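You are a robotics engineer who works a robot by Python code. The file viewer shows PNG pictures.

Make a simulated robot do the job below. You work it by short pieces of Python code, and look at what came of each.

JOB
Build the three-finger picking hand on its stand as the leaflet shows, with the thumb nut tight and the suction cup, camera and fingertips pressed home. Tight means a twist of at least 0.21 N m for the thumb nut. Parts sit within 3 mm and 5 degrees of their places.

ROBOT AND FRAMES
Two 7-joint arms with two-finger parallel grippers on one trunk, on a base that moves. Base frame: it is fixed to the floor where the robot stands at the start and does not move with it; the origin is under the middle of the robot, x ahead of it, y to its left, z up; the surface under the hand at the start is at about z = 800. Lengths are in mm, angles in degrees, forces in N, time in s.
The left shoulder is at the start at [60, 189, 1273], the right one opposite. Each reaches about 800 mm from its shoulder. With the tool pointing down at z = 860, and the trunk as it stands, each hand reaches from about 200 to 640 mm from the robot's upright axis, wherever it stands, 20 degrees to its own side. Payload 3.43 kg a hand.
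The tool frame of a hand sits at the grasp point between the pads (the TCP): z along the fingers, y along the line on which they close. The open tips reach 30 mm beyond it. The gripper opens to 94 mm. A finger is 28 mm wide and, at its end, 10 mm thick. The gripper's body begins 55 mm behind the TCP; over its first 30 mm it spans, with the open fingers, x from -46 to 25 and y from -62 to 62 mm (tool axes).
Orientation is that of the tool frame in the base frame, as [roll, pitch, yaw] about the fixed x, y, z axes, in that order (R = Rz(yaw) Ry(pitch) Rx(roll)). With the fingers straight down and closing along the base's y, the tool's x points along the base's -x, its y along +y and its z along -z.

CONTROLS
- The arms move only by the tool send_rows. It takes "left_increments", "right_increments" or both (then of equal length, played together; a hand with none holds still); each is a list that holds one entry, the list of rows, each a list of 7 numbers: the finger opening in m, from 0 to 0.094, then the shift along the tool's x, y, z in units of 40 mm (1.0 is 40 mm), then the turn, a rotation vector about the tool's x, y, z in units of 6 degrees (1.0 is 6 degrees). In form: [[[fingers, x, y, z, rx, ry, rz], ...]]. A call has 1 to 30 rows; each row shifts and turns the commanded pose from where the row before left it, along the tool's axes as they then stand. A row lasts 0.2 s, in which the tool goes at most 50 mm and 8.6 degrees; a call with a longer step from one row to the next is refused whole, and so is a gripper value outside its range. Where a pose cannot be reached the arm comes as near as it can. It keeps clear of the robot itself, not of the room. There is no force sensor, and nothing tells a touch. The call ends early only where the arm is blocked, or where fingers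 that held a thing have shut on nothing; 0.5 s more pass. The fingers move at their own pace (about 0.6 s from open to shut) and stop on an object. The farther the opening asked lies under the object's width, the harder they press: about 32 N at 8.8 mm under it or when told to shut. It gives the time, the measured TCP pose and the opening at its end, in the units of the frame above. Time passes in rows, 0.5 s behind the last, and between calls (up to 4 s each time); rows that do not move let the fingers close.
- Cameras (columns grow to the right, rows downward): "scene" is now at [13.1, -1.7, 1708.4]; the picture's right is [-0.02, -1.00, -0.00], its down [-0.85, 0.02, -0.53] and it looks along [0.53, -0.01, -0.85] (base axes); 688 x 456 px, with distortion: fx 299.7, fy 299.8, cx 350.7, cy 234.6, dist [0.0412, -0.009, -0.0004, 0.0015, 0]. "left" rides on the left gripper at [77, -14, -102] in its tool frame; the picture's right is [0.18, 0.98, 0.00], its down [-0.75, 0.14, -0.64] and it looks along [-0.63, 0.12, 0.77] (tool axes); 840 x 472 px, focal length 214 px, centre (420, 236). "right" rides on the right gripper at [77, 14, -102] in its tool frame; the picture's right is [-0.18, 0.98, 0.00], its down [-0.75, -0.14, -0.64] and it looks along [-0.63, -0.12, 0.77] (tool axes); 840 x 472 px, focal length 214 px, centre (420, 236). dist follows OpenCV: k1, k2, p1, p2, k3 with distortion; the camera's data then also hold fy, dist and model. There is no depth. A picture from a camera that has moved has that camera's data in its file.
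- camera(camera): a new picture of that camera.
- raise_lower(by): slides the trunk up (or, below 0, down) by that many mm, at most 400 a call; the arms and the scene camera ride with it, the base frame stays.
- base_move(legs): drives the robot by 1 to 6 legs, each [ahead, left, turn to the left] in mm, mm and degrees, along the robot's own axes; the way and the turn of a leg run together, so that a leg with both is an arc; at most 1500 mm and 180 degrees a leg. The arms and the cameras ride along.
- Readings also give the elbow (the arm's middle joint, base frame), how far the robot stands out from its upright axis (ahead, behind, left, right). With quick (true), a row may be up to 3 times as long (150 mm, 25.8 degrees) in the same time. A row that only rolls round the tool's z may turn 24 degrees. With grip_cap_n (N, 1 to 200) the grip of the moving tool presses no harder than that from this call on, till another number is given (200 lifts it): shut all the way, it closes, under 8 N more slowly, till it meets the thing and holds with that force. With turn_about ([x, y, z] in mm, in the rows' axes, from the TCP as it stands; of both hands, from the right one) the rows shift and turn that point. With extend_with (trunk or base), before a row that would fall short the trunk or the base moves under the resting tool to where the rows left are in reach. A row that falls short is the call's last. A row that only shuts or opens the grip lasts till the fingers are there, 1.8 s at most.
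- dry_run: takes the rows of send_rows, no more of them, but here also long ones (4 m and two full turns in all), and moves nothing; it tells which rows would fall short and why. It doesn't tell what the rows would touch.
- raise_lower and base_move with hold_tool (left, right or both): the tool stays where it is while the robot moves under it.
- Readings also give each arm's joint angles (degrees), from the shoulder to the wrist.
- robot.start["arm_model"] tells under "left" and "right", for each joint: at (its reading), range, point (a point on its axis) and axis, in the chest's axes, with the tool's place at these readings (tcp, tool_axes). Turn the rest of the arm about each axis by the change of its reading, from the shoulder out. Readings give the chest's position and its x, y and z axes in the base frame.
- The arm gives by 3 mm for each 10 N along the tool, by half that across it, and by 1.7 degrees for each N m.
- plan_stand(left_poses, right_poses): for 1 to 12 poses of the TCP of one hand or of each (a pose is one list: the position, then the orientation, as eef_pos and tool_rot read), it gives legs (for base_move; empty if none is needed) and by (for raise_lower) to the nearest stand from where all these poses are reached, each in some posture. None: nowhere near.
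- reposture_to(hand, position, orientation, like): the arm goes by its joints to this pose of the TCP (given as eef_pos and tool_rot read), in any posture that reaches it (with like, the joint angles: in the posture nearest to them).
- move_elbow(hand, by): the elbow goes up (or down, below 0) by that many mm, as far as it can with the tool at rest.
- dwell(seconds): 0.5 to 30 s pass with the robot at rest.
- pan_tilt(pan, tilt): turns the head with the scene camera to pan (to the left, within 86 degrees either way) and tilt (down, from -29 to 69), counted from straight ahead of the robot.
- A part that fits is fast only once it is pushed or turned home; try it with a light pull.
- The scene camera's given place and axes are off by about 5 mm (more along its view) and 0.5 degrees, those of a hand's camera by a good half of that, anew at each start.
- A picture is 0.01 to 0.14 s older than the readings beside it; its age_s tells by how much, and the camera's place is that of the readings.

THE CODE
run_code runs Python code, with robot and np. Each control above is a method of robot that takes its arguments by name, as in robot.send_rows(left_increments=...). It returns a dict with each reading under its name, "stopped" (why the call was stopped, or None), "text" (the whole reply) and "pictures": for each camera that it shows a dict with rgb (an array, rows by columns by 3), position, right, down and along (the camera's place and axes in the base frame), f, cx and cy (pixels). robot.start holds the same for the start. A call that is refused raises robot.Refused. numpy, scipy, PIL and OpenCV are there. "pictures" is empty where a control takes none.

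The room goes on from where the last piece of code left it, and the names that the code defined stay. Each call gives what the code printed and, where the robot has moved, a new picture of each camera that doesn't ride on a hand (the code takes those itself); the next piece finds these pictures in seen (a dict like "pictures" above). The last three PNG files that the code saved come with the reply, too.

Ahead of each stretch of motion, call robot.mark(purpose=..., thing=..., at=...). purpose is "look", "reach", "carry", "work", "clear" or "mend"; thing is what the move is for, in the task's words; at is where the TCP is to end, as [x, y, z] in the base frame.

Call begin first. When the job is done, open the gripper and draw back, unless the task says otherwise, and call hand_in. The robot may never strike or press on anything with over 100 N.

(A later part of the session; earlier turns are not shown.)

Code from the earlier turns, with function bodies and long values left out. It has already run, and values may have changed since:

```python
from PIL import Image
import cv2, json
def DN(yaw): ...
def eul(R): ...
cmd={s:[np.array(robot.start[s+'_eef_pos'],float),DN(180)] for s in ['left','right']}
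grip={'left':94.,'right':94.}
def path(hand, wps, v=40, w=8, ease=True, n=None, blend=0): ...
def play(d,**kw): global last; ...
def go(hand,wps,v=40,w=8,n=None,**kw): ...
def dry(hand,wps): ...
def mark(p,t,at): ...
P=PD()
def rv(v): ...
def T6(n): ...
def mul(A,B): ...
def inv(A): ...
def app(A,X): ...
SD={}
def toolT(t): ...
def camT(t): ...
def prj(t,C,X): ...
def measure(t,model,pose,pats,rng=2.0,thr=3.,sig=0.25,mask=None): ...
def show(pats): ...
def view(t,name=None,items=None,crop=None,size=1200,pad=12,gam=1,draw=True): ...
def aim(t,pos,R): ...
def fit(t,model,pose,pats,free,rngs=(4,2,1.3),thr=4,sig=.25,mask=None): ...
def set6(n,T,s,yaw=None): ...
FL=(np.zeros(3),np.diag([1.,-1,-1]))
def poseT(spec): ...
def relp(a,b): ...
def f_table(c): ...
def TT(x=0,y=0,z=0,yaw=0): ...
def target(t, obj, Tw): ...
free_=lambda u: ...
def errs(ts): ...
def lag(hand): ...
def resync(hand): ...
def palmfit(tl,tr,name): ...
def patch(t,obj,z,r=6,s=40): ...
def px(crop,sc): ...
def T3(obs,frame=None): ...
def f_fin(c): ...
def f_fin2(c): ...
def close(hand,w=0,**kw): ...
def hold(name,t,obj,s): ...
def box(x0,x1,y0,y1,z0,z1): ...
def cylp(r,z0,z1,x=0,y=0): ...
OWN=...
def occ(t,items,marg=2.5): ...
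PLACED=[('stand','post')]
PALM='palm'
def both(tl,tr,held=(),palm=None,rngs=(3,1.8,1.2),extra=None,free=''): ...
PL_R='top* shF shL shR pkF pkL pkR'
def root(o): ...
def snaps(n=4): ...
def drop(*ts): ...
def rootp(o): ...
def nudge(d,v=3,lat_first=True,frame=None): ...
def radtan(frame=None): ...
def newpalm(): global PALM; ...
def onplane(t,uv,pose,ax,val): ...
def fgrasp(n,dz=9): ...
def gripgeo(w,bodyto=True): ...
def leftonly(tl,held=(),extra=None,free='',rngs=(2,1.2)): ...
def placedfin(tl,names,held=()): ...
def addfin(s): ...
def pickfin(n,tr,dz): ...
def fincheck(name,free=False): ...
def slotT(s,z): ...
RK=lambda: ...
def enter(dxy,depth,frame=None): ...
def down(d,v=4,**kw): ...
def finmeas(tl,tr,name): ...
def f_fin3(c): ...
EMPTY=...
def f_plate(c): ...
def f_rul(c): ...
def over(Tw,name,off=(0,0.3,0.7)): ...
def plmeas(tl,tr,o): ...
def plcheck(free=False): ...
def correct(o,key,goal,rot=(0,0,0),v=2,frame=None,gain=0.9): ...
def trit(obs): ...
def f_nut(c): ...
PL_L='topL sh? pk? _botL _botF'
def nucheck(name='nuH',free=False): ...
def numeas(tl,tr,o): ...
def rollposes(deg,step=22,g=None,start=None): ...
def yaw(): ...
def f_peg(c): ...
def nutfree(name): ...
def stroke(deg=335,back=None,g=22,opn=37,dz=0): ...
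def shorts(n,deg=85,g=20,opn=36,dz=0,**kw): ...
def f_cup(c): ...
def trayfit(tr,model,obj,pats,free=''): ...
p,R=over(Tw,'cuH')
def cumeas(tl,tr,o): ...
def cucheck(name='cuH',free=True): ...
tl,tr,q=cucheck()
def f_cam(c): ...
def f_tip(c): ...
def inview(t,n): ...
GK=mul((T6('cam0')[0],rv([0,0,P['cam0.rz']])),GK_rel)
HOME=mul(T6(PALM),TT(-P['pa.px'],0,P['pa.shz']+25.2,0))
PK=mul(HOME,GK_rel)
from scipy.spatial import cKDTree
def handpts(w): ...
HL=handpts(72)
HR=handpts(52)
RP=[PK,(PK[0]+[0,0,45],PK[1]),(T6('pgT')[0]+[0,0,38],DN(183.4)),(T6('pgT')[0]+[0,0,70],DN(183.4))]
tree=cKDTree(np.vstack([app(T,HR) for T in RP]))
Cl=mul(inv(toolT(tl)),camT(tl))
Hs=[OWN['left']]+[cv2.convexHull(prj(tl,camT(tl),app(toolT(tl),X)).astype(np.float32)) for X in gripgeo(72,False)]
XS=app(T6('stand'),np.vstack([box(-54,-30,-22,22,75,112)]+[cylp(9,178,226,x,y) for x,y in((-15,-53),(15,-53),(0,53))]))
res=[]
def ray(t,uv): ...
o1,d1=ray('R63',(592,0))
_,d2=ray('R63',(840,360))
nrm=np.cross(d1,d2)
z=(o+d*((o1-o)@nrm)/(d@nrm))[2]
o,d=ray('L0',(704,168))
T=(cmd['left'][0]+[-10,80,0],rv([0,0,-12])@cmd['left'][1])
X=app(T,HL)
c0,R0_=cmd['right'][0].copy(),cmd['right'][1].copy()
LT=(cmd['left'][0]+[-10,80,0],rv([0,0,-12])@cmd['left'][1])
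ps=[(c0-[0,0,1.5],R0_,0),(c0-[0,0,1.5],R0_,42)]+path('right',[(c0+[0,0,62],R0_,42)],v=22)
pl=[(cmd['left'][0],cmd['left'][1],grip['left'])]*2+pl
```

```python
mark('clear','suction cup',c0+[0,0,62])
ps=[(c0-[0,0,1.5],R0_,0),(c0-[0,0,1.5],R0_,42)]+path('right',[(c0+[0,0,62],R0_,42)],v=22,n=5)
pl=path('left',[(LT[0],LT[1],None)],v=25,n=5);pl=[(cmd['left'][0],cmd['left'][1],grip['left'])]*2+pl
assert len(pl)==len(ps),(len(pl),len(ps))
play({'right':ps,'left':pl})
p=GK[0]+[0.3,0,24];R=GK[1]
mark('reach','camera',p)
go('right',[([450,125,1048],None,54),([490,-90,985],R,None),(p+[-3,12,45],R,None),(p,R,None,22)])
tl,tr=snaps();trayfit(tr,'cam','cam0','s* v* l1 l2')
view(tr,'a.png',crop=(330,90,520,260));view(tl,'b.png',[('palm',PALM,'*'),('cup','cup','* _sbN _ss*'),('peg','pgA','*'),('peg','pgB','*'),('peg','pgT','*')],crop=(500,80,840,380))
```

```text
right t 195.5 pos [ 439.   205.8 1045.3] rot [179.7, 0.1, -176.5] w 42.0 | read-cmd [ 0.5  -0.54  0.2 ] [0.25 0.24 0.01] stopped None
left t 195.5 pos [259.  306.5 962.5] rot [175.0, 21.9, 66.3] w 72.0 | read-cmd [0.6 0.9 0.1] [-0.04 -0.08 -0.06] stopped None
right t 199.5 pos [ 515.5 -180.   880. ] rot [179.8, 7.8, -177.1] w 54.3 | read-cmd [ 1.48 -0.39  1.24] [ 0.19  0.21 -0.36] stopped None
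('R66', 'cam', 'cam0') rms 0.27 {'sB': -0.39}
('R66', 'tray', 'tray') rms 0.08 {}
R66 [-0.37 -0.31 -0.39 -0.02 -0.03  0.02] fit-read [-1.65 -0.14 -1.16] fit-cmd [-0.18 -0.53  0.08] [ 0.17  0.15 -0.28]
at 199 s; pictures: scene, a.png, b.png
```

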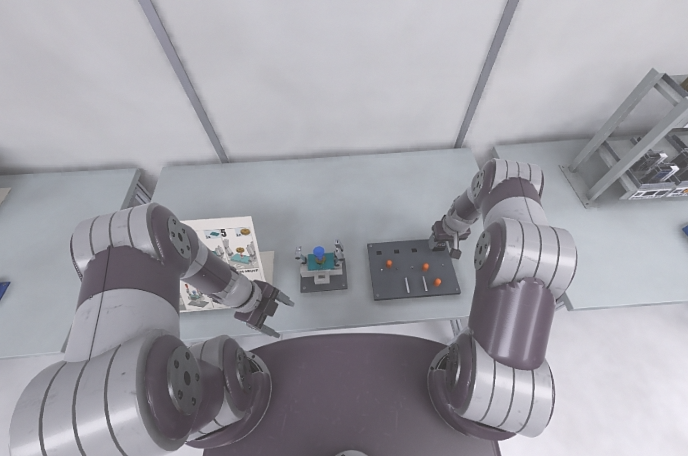

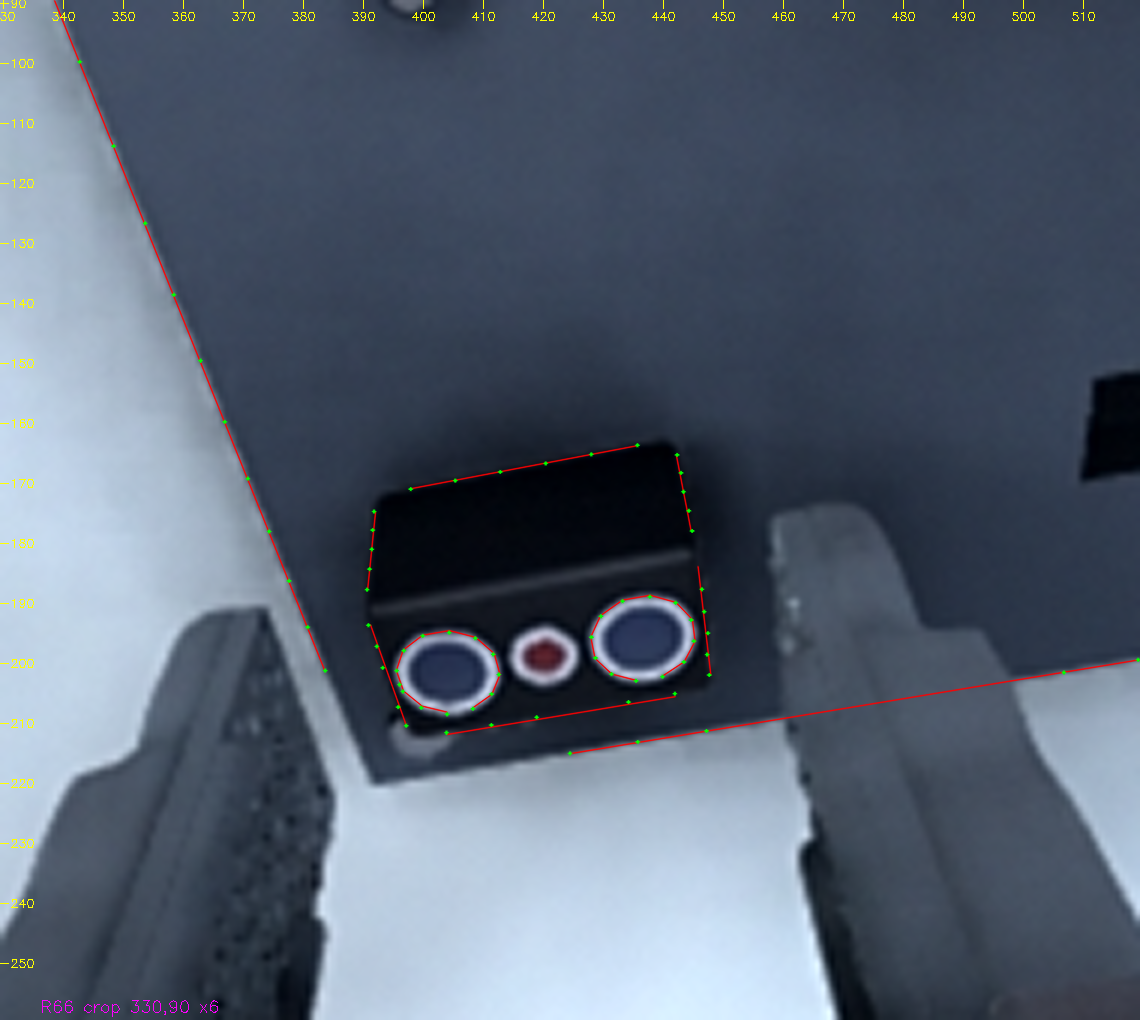

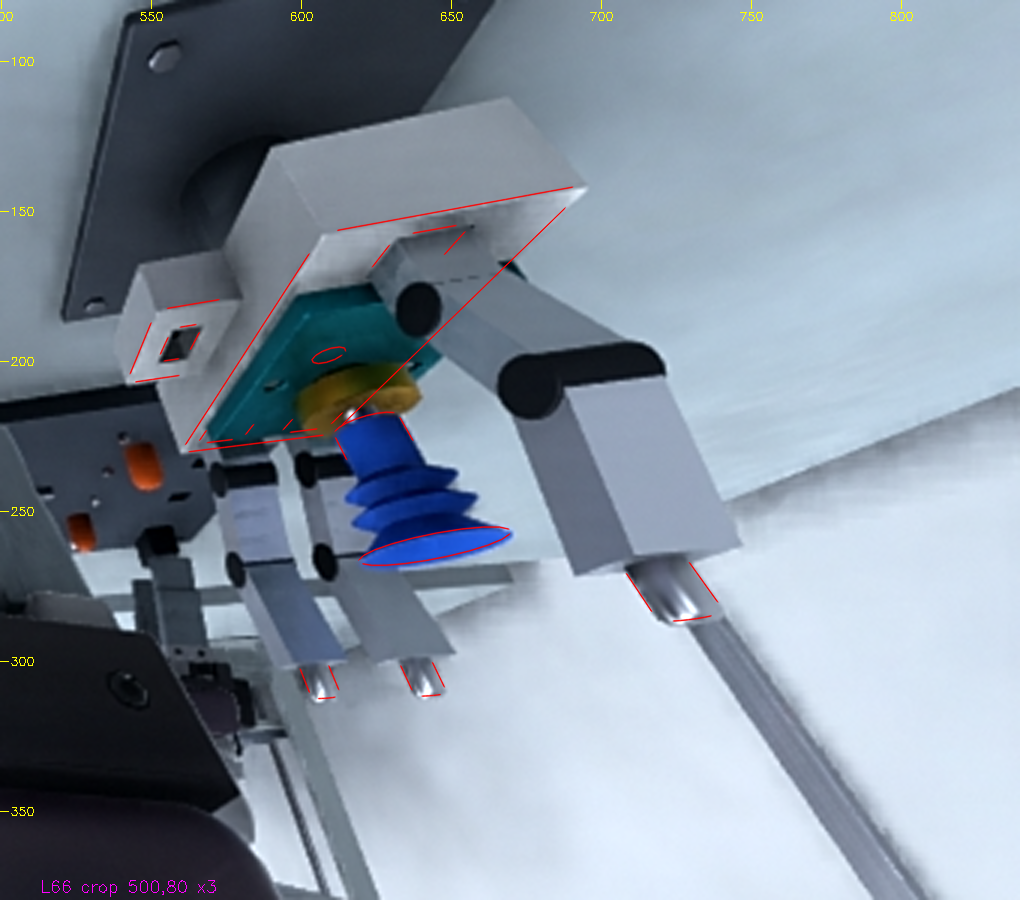

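```python
p,R=aim(tr,*GK);print(p,eul(R))
mark('reach','camera',p)
ps=path('right',[(p,R,54)],v=12);ps+=[(p,R,54),(p,R,0)];play({'right':ps})
tl,tr=snaps()
set6('cam1',T6('cam0'),[.7,.7,.3,.5,.5,1.5])
trayfit(tr,'cam','cam1','sbF v* l1 l2',free='cam1.*');relp('cam1','cam0')
set6('caH',mul(inv(mul(toolT(tr),FL)),T6('cam1')),[.6,.6,.6,.7,.7,.7]);show('caH.*')
view(tr,'a.png',crop=(350,140,490,250),gam=.6)
```

```text
[ 513.9  -179.08  854.69] [-179.82    8.14 -176.41]
right t 201.3 pos [ 514.4 -180.2  854.4] rot [-179.7, 8.0, -176.4] w 38.7 | read-cmd [ 0.5  -1.12 -0.29] [-0.12  0.13 -0.01] stopped None
('R67', 'cam', 'cam1') rms 0.13 {}
('R67', 'tray', 'tray') rms 0.04 {}
R67 [ 0.1   0.56 -0.02  0.05 -0.02 -0.01] fit-read [-0.18  0.83 -0.29] fit-cmd [ 0.32 -0.29 -0.58] [-0.05  0.09 -0.02]
cam1 in cam0 [-0.04  0.15  0.17 -0.11  0.22 -0.04] +- [0.26 0.13 0.24 0.44 0.3  0.45]
caH.x=-5.53(-1.00)  caH.y=0.04(-1.00)  caH.z=-14.09(-1.00)  caH.rx=-0.23(-1.00)  caH.ry=-8.40(-1.00)  caH.rz=179.69(-1.00)
at 201 s; pictures: scene, a.png
```

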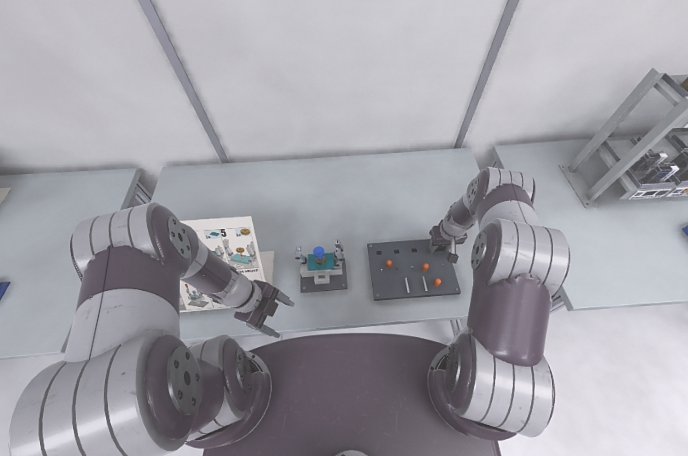

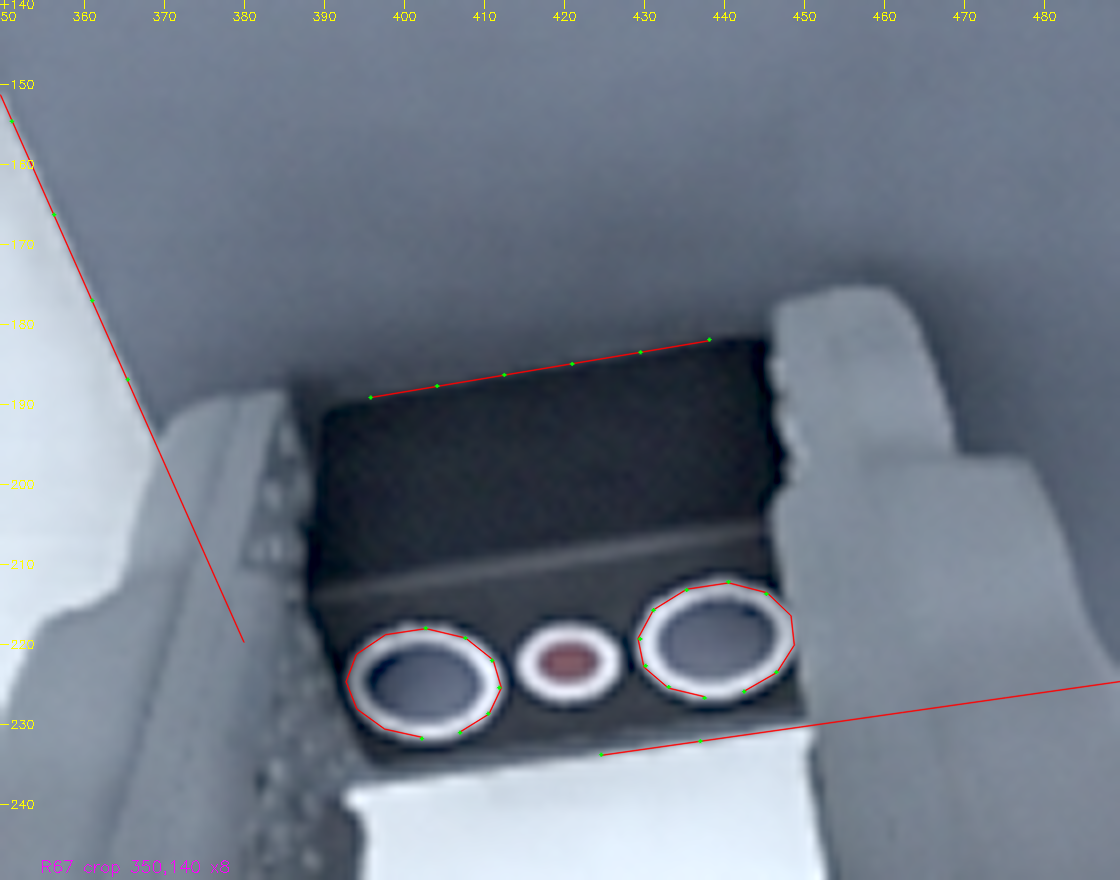

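```python
Tw=mul(HOME,TT(0,0,21,0));Tt=mul(Tw,inv(mul(FL,T6('caH'))));p=Tt[0]+[0,0.1,0];R=rv([0,-.15,0])@Tt[1];print(p,eul(R))
c0,R0_=cmd['right'][0].copy(),cmd['right'][1].copy()
wp=[(c0+[0,0,26],R0_,None,15),(c0+[-12,18,68],R0_,None),([440,-60,955],R,None),([384,70,962],R,None),([380,165,960],R,None),(p+[-3,-6,12],R,None,22),(p,R,None,10)]
dry('right',wp)
mark('carry','camera',p);go('right',wp)
def cameas(tl,tr,o,ten=True):
    def f(rg):
        FING=[('fT','finP'),('fA','finP'),('fB','finP')];gr=[('tool@'+tr,gripgeo(SD[tr]['w']))]
        near=[('tool@'+tr,[g for g in gripgeo(SD[tr]['w'],False) if np.linalg.norm(app(toolT(tr),g.mean(0))[:2]-camT(tl)[0][:2])<np.linalg.norm(poseT(o)[0][:2]-camT(tl)[0][:2])+3])]
        measure(tl,'cam',o,'sbF sbL v*'+(' _tenF _tenL _tv*' if ten else ''),rg,3,.3,occ(tl,[('fT','finP')]+near,1.5))
        measure(tr,'cam',o,'sbF l1 l2'+(' _tenF _tv*' if ten else ''),rg,3,.25,occ(tr,[],1))
        measure(tr,'plate','plate','top?',rg,3,.3,occ(tr,[x for x in PLACED if x[0]!='plate']+[(o,'cam')]))
    return f
tl,tr=snaps();o='caH@'+tr
print(PL_L,'|',PL_R,EMPTY)
both(tl,tr,[(o,'cam'),(o,[box(-5,5,-10,10,-38,-24)])],extra=cameas(tl,tr,o,False),free='caH.*',rngs=(3,3,1.5,1.2));relp(o,PALM)
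view(tl,'a.png',[('cam',o,'s* v* _t*'),('palm',PALM,None)],crop=(525,160,625,260),gam=.6);view(tr,'b.png',[('cam',o,'sbF l? _t*'),('palm',PALM,None)],crop=(360,130,480,240),gam=.6)
```

```text
[390.05 203.79 940.6 ] [-179.83    8.5  -176.38]
every row is in reach
right t 206.7 pos [391.  203.8 942. ] rot [-180.0, 8.3, -176.5] w 38.7 | read-cmd [0.95 0.01 1.4 ] [ 0.15  0.21 -0.09] stopped None
topL sh? pk? _botL _botF | top* shF shL shR pkF pkL pkR 
L68/palm 0.30 L68/stand 0.06 L68/table 0.15 R68/palm 0.39 R68/stand 0.21 R68/tray 0.08 L68/cam 0.23 R68/cam 0.17 R68/plate 0.11
palm_8 in stand [-0.09  0.29 88.98  0.08  0.06 -0.1 ] +- [0.12 0.14 0.09 0.03 0.03 0.11]
R68 [-1.21 -0.23  0.86  0.02 -0.    0.05] fit-read [-1.17 -0.69  0.86] fit-cmd [-0.22 -0.68  2.26] [ 0.09  0.12 -0.08]
caH@R68 in palm_8 [-40.49  -0.46  33.87   0.19  -0.06   0.16] +- [0.16 0.1  0.17 0.4  0.29 0.38]
at 207 s; pictures: scene, a.png, b.png
```

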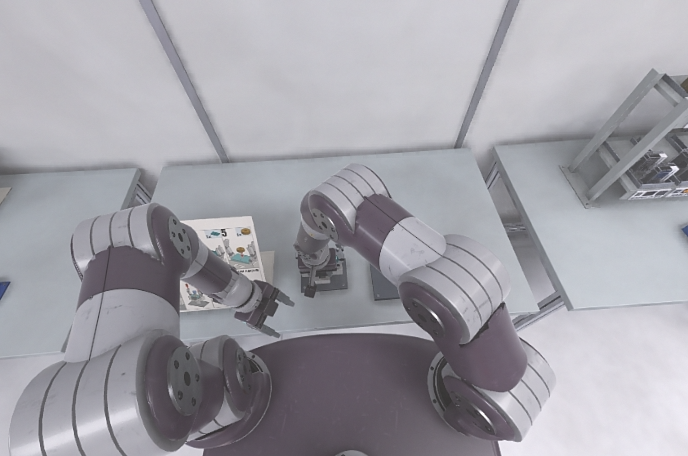

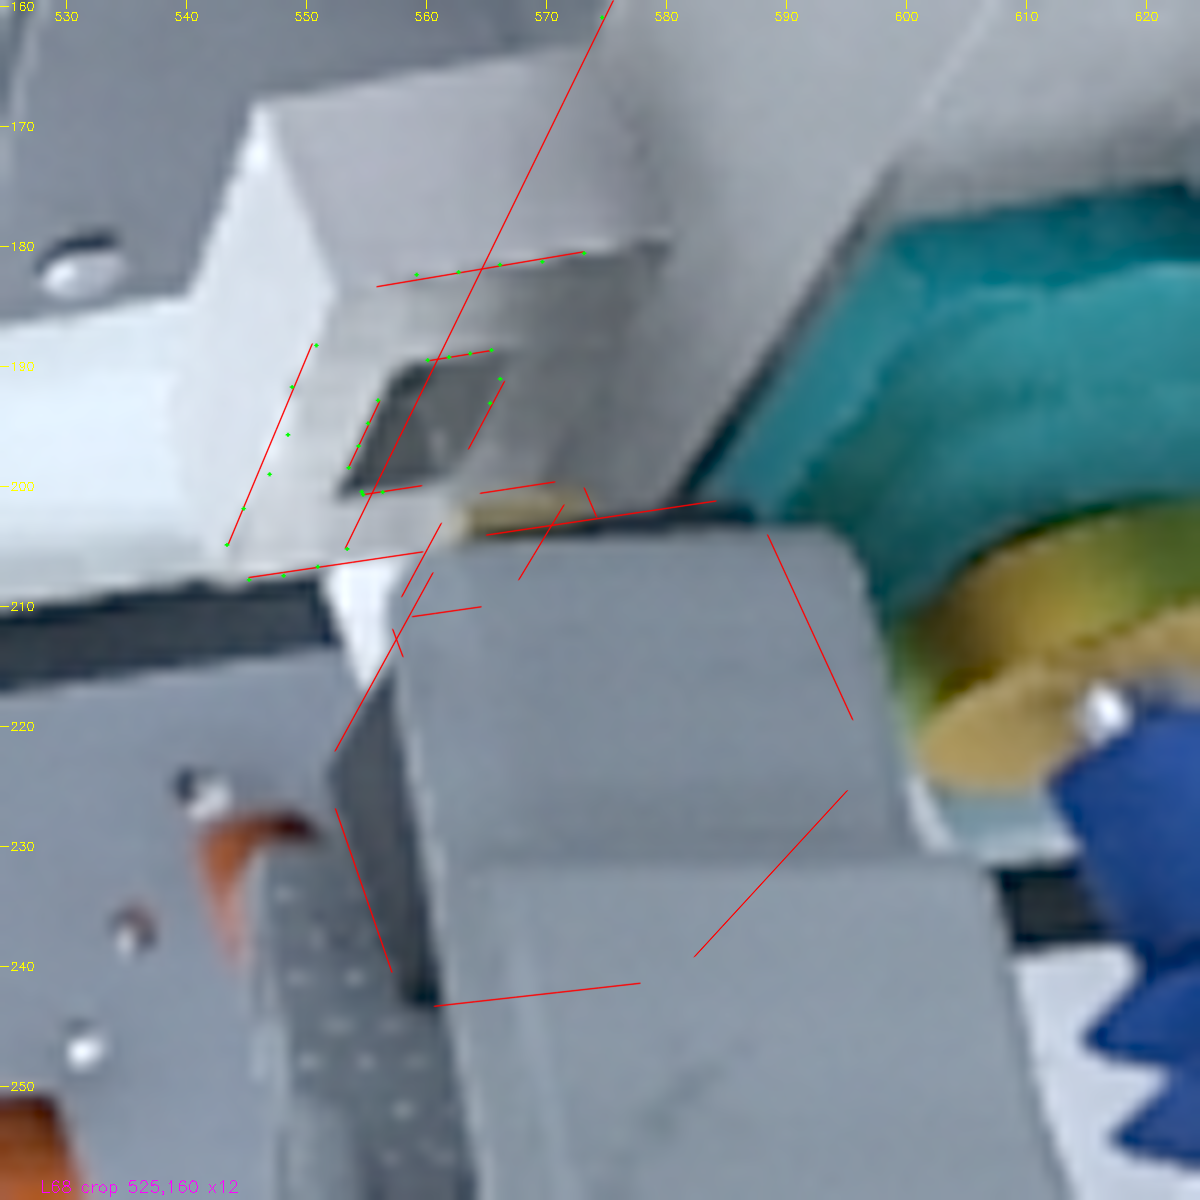

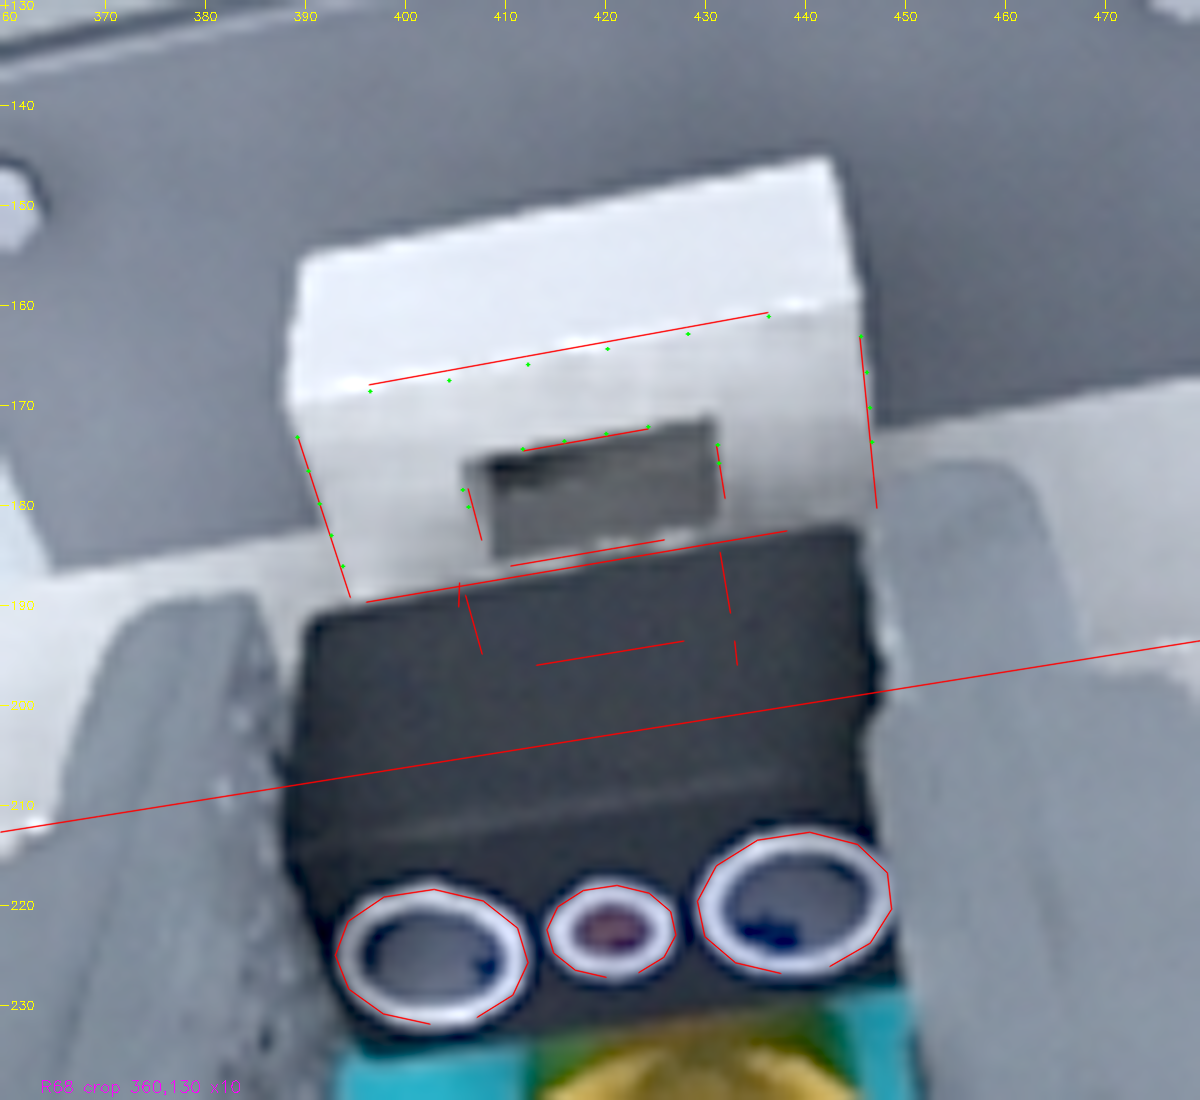

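```python
KEYC=[0,0,-34.2]
mark('carry','camera',cmd['right'][0]-[0,0,11.5])
correct(o,KEYC,[-P['pa.px'],0,P['pa.shz']+2.3],rot=(-.1,0,-.1),v=4)
def cameas(tl,tr,o,ten=True):
    def f(rg):
        near=[('tool@'+tr,[g for g in gripgeo(SD[tr]['w'],False) if np.linalg.norm(app(toolT(tr),g.mean(0))[:2]-camT(tl)[0][:2])<np.linalg.norm(poseT(o)[0][:2]-camT(tl)[0][:2])+3])]
        measure(tl,'cam',o,'sbF sbL v*'+(' _tenL' if ten else ''),min(rg,1.5),3,.3,occ(tl,[('fT','finP')]+near,.8))
        measure(tr,'cam',o,'sbF l1 l2 sB',rg,3,.25,occ(tr,[],1))
        measure(tr,'plate','plate','top?',rg,3,.3,occ(tr,[x for x in PLACED if x[0]!='plate']+[(o,'cam')]))
        for n in('pgA','pgB','pgT'):
            measure(tl,'peg',n,'s? tX',rg,3,.4,occ(tl,[('tool@'+tr,gripgeo(SD[tr]['w']))]))
    return f
def cacheck(ten=True):
    tl,tr=snaps();o='caH@'+tr
    both(tl,tr,[(o,'cam'),(o,[box(-5,5,-10,10,-34.5,-24)])],extra=cameas(tl,tr,o,ten),free='caH.*',rngs=(3,3,1.5,1.2));relp(o,PALM)
    q=app(mul(inv(T6(PALM)),poseT(o)),KEYC)-[-P['pa.px'],0,P['pa.shz']];print('plug bottom rel. pocket mouth',q);show('caH.*')
    view(tl,'a.png',[('cam',o,None),('cam',o,'_tenL _tv*'),('palm',PALM,None)],crop=(525,160,625,250),gam=.6);view(tr,'b.png',[('cam',o,None),('palm',PALM,None)],crop=(360,130,480,240),gam=.6)
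    return tl,tr,o,q
tl,tr,o,q=cacheck()
view(tl,'c.png',[],crop=(440,60,840,472),size=1300,gam=.7)
```

```text
right t 207.9 pos [389.4 203.7 930.2] rot [-180.0, 8.3, -176.5] w 38.7 | read-cmd [-0.1  -0.48  1.01] [0.25 0.22 0.01] stopped None
L69/palm 0.21 L69/stand 0.12 L69/table 0.14 R69/palm 0.13 R69/stand 0.21 R69/tray 0.07 L69/cam 0.55 R69/cam 0.17 R69/plate 0.18 L69/peg 0.37
palm_8 in stand [ 0.07  0.32 88.99  0.08  0.06  0.02] +- [0.1  0.11 0.08 0.03 0.03 0.11]
R69 [-0.29 -0.26  0.3  -0.01 -0.07  0.05] fit-read [-0.66  0.15 -0.02] fit-cmd [-0.77 -0.34  0.99] [0.2  0.1  0.05]
caH@R69 in palm_8 [-41.74   0.39  21.22   0.2    0.15  -0.  ] +- [0.16 0.12 0.17 0.41 0.29 0.4 ]
plug bottom rel. pocket mouth [-0.8   0.51  1.06]
caH.x=-6.19(0.15)  caH.y=0.12(0.07)  caH.z=-14.69(0.20)  caH.rx=-0.35(0.41)  caH.ry=-8.61(0.28)  caH.rz=179.84(0.36)
at 208 s; pictures: scene, a.png, b.png, c.png
```

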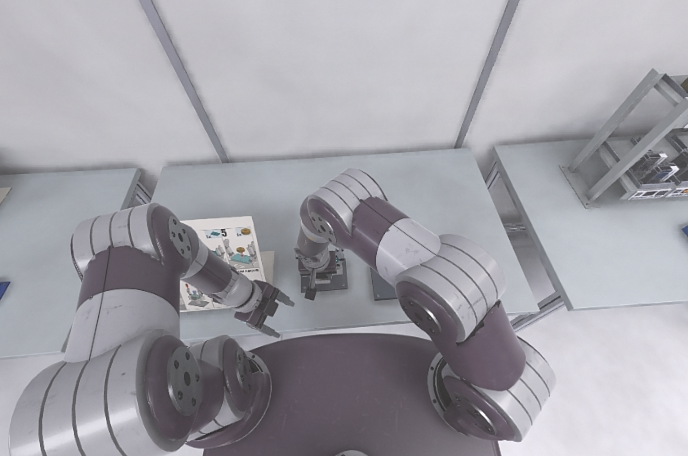

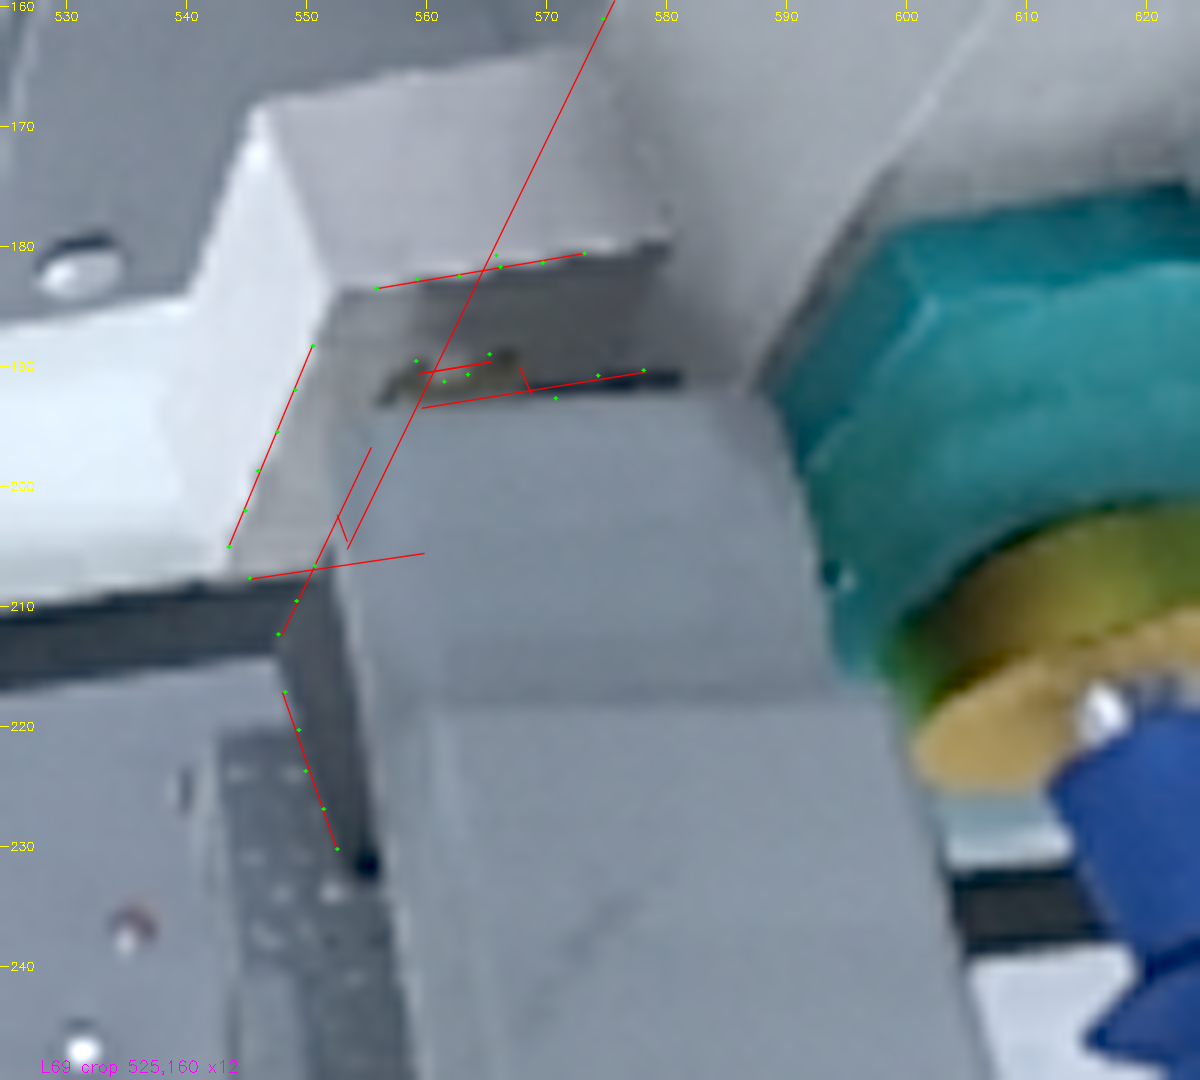

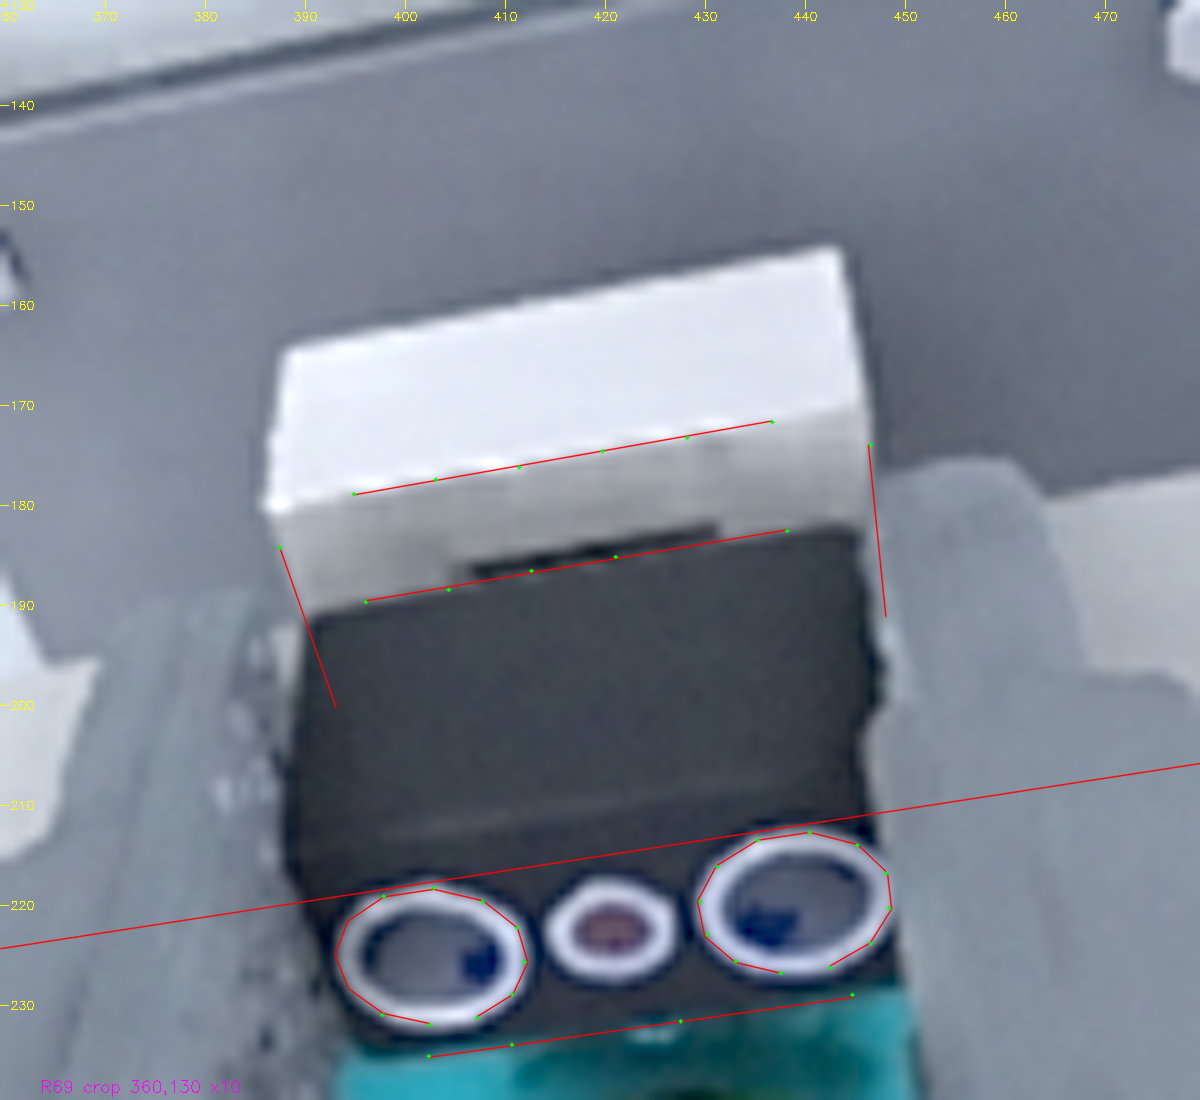

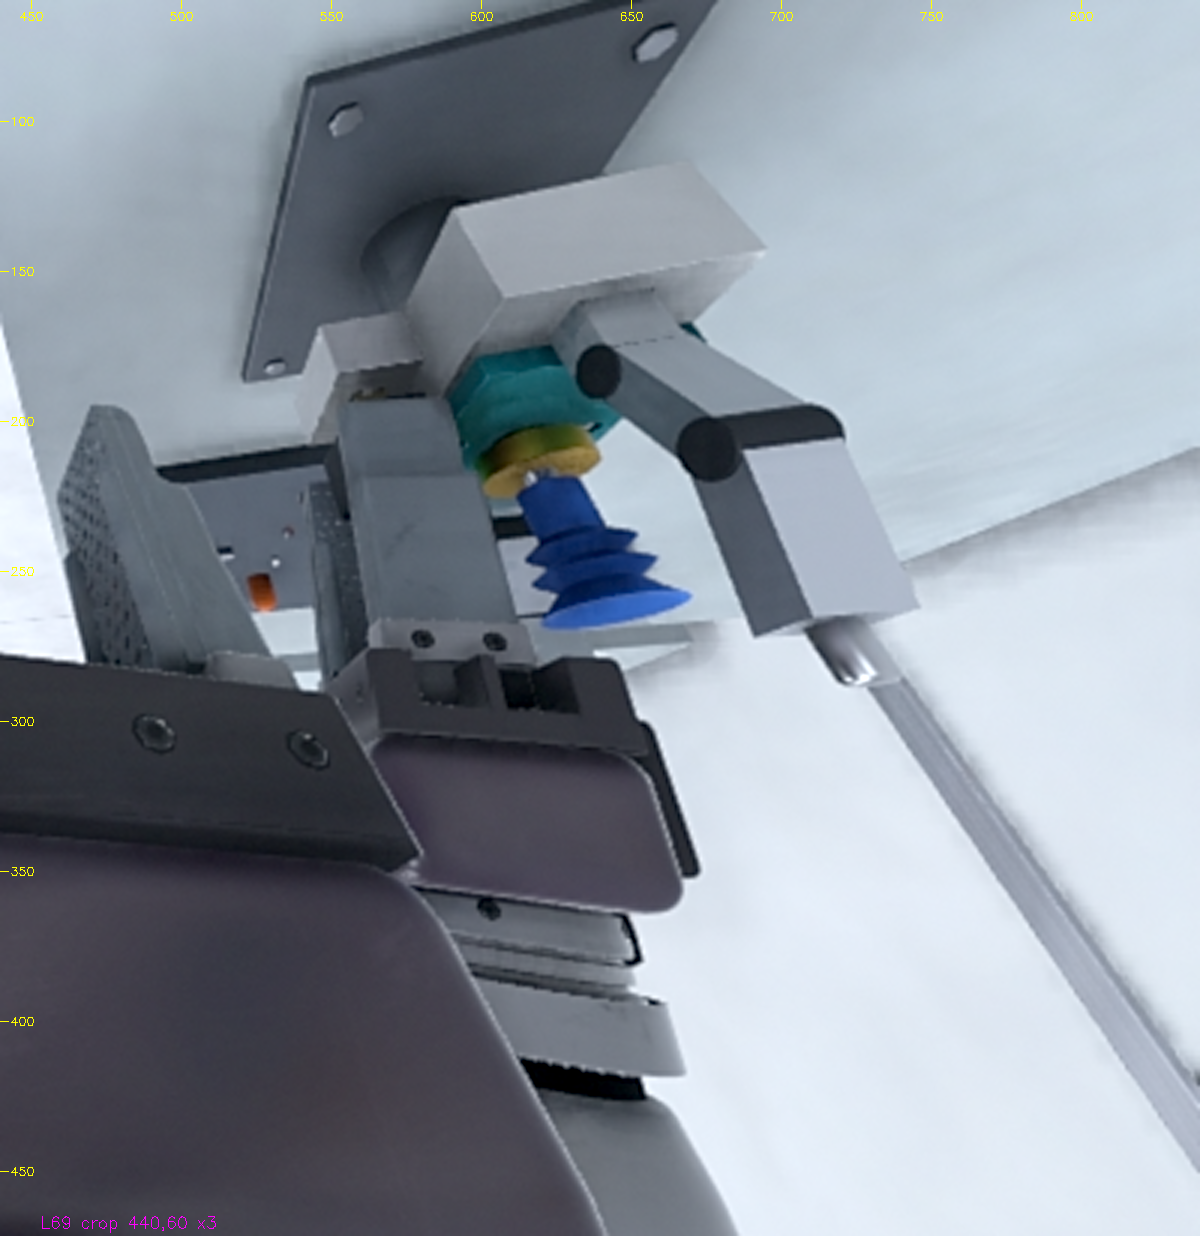

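```python
mark('work','camera',cmd['right'][0]-[0,0,5])
enter((0.6,-0.35),5)
tl,tr,o,q=cacheck(False)
```

```text
right t 208.9 pos [390.3 203.5 925.6] rot [-180.0, 8.2, -176.5] w 38.7 | read-cmd [ 0.18 -0.37  1.41] [0.25 0.32 0.01] stopped None
L70/palm 0.19 L70/stand 0.13 L70/table 0.18 R70/palm 0.10 R70/stand 0.20 R70/tray 0.07 L70/cam 0.47 R70/cam 0.17 R70/plate 0.15 L70/peg 0.36
palm_8 in stand [ 0.04  0.36 88.97  0.08  0.06  0.09] +- [0.1  0.11 0.08 0.03 0.03 0.14]
R70 [-0.26 -0.13  0.29 -0.03 -0.06  0.06] fit-read [-0.69  0.03  0.07] fit-cmd [-0.51 -0.34  1.48] [0.19 0.22 0.02]
caH@R70 in palm_8 [-40.72   0.01  16.55   0.28   0.17   0.04] +- [0.18 0.15 0.19 0.42 0.28 0.42]
plug bottom rel. pocket mouth [ 0.21  0.18 -3.61]
caH.x=-6.32(0.15)  caH.y=0.14(0.07)  caH.z=-14.87(0.21)  caH.rx=-0.44(0.42)  caH.ry=-8.51(0.27)  caH.rz=179.97(0.37)
at 209 s; pictures: scene, a.png, b.png
```

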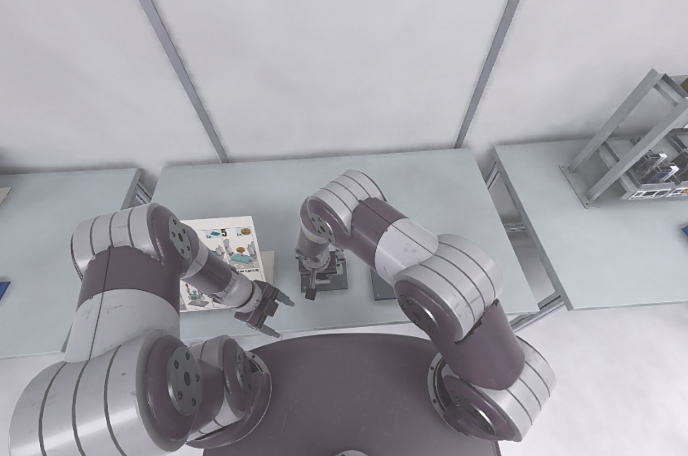

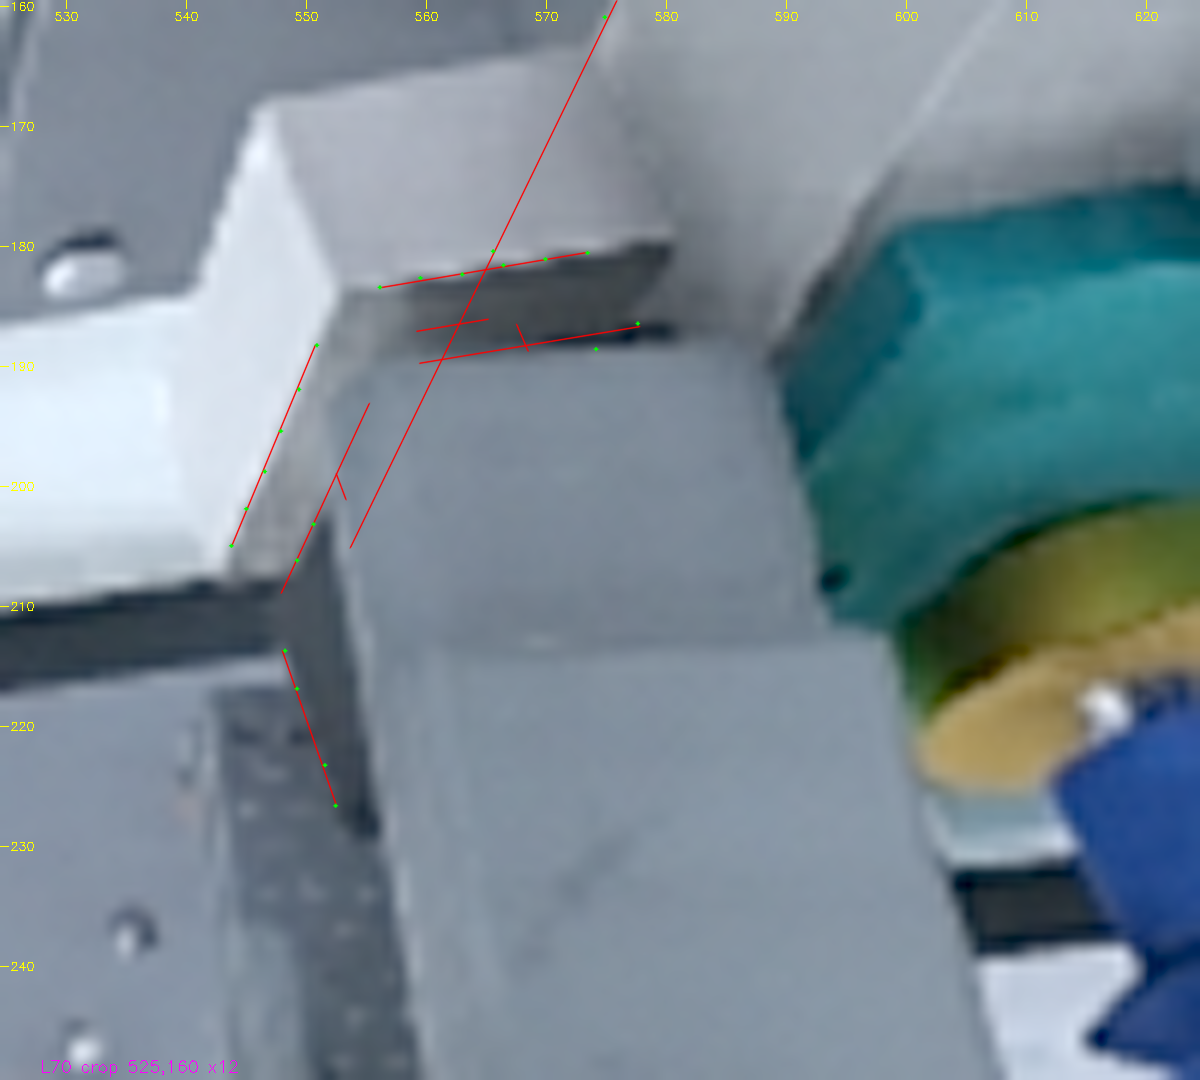

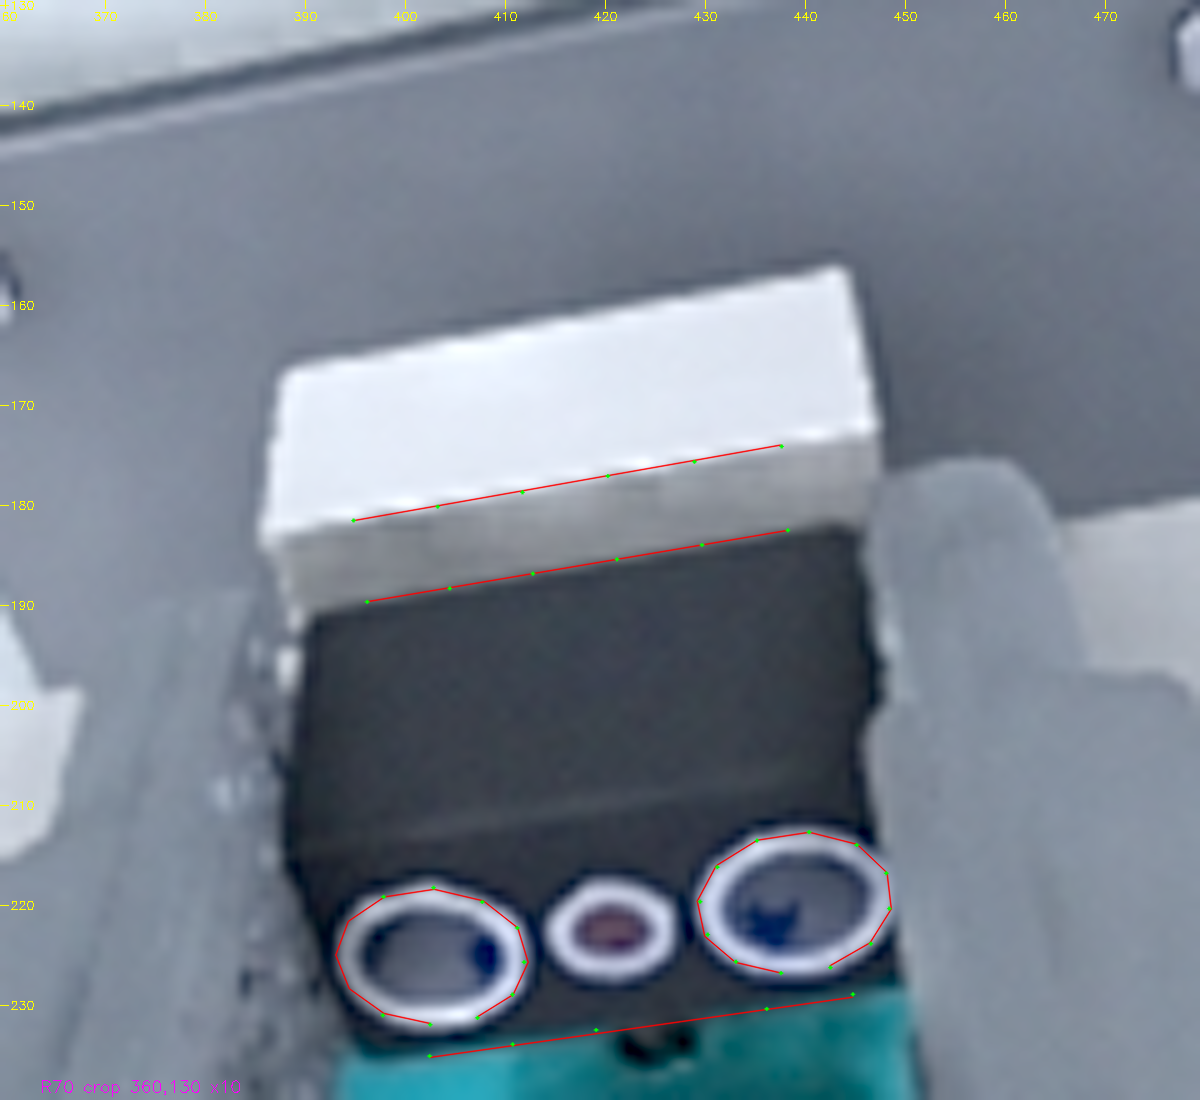

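```python
c0=cmd['right'][0].copy();CK=c0-[0,0,5.4]
mark('work','camera',CK+[-1.5,0,-9.5])
go('right',[(CK,None,None,2.7),(CK+[-1.5,-.1,-9.5],None,None,3.2)])
tl,tr,o,q=cacheck(False)
```

```text
right t 210.5 pos [390.7 203.1 920.1] rot [-179.9, 8.5, -176.7] w 38.7 | read-cmd [ 2.08 -0.67 10.81] [ 0.17  0.01 -0.21] stopped None
L71/palm 0.28 L71/stand 0.07 L71/table 0.25 R71/palm 0.12 R71/stand 0.22 R71/tray 0.09 L71/cam 0.20 R71/cam 0.46 L71/peg 0.43
palm_8 in stand [-0.01  0.3  89.02  0.09  0.06  0.14] +- [0.13 0.11 0.09 0.03 0.03 0.15]
R71 [-0.54  0.28  1.11  0.01  0.    0.08] fit-read [-1.41  0.44  0.2 ] fit-cmd [ 0.66 -0.23 11.01] [ 0.21 -0.03 -0.08]
caH@R71 in palm_8 [-41.4    0.2   11.85   0.09  -0.13  -0.11] +- [0.22 0.16 0.24 0.44 0.29 0.43]
plug bottom rel. pocket mouth [-0.29  0.26 -8.31]
caH.x=-5.97(0.17)  caH.y=0.04(0.07)  caH.z=-14.12(0.24)  caH.rx=-0.24(0.44)  caH.ry=-8.46(0.29)  caH.rz=179.99(0.37)
at 211 s; pictures: scene, a.png, b.png
```

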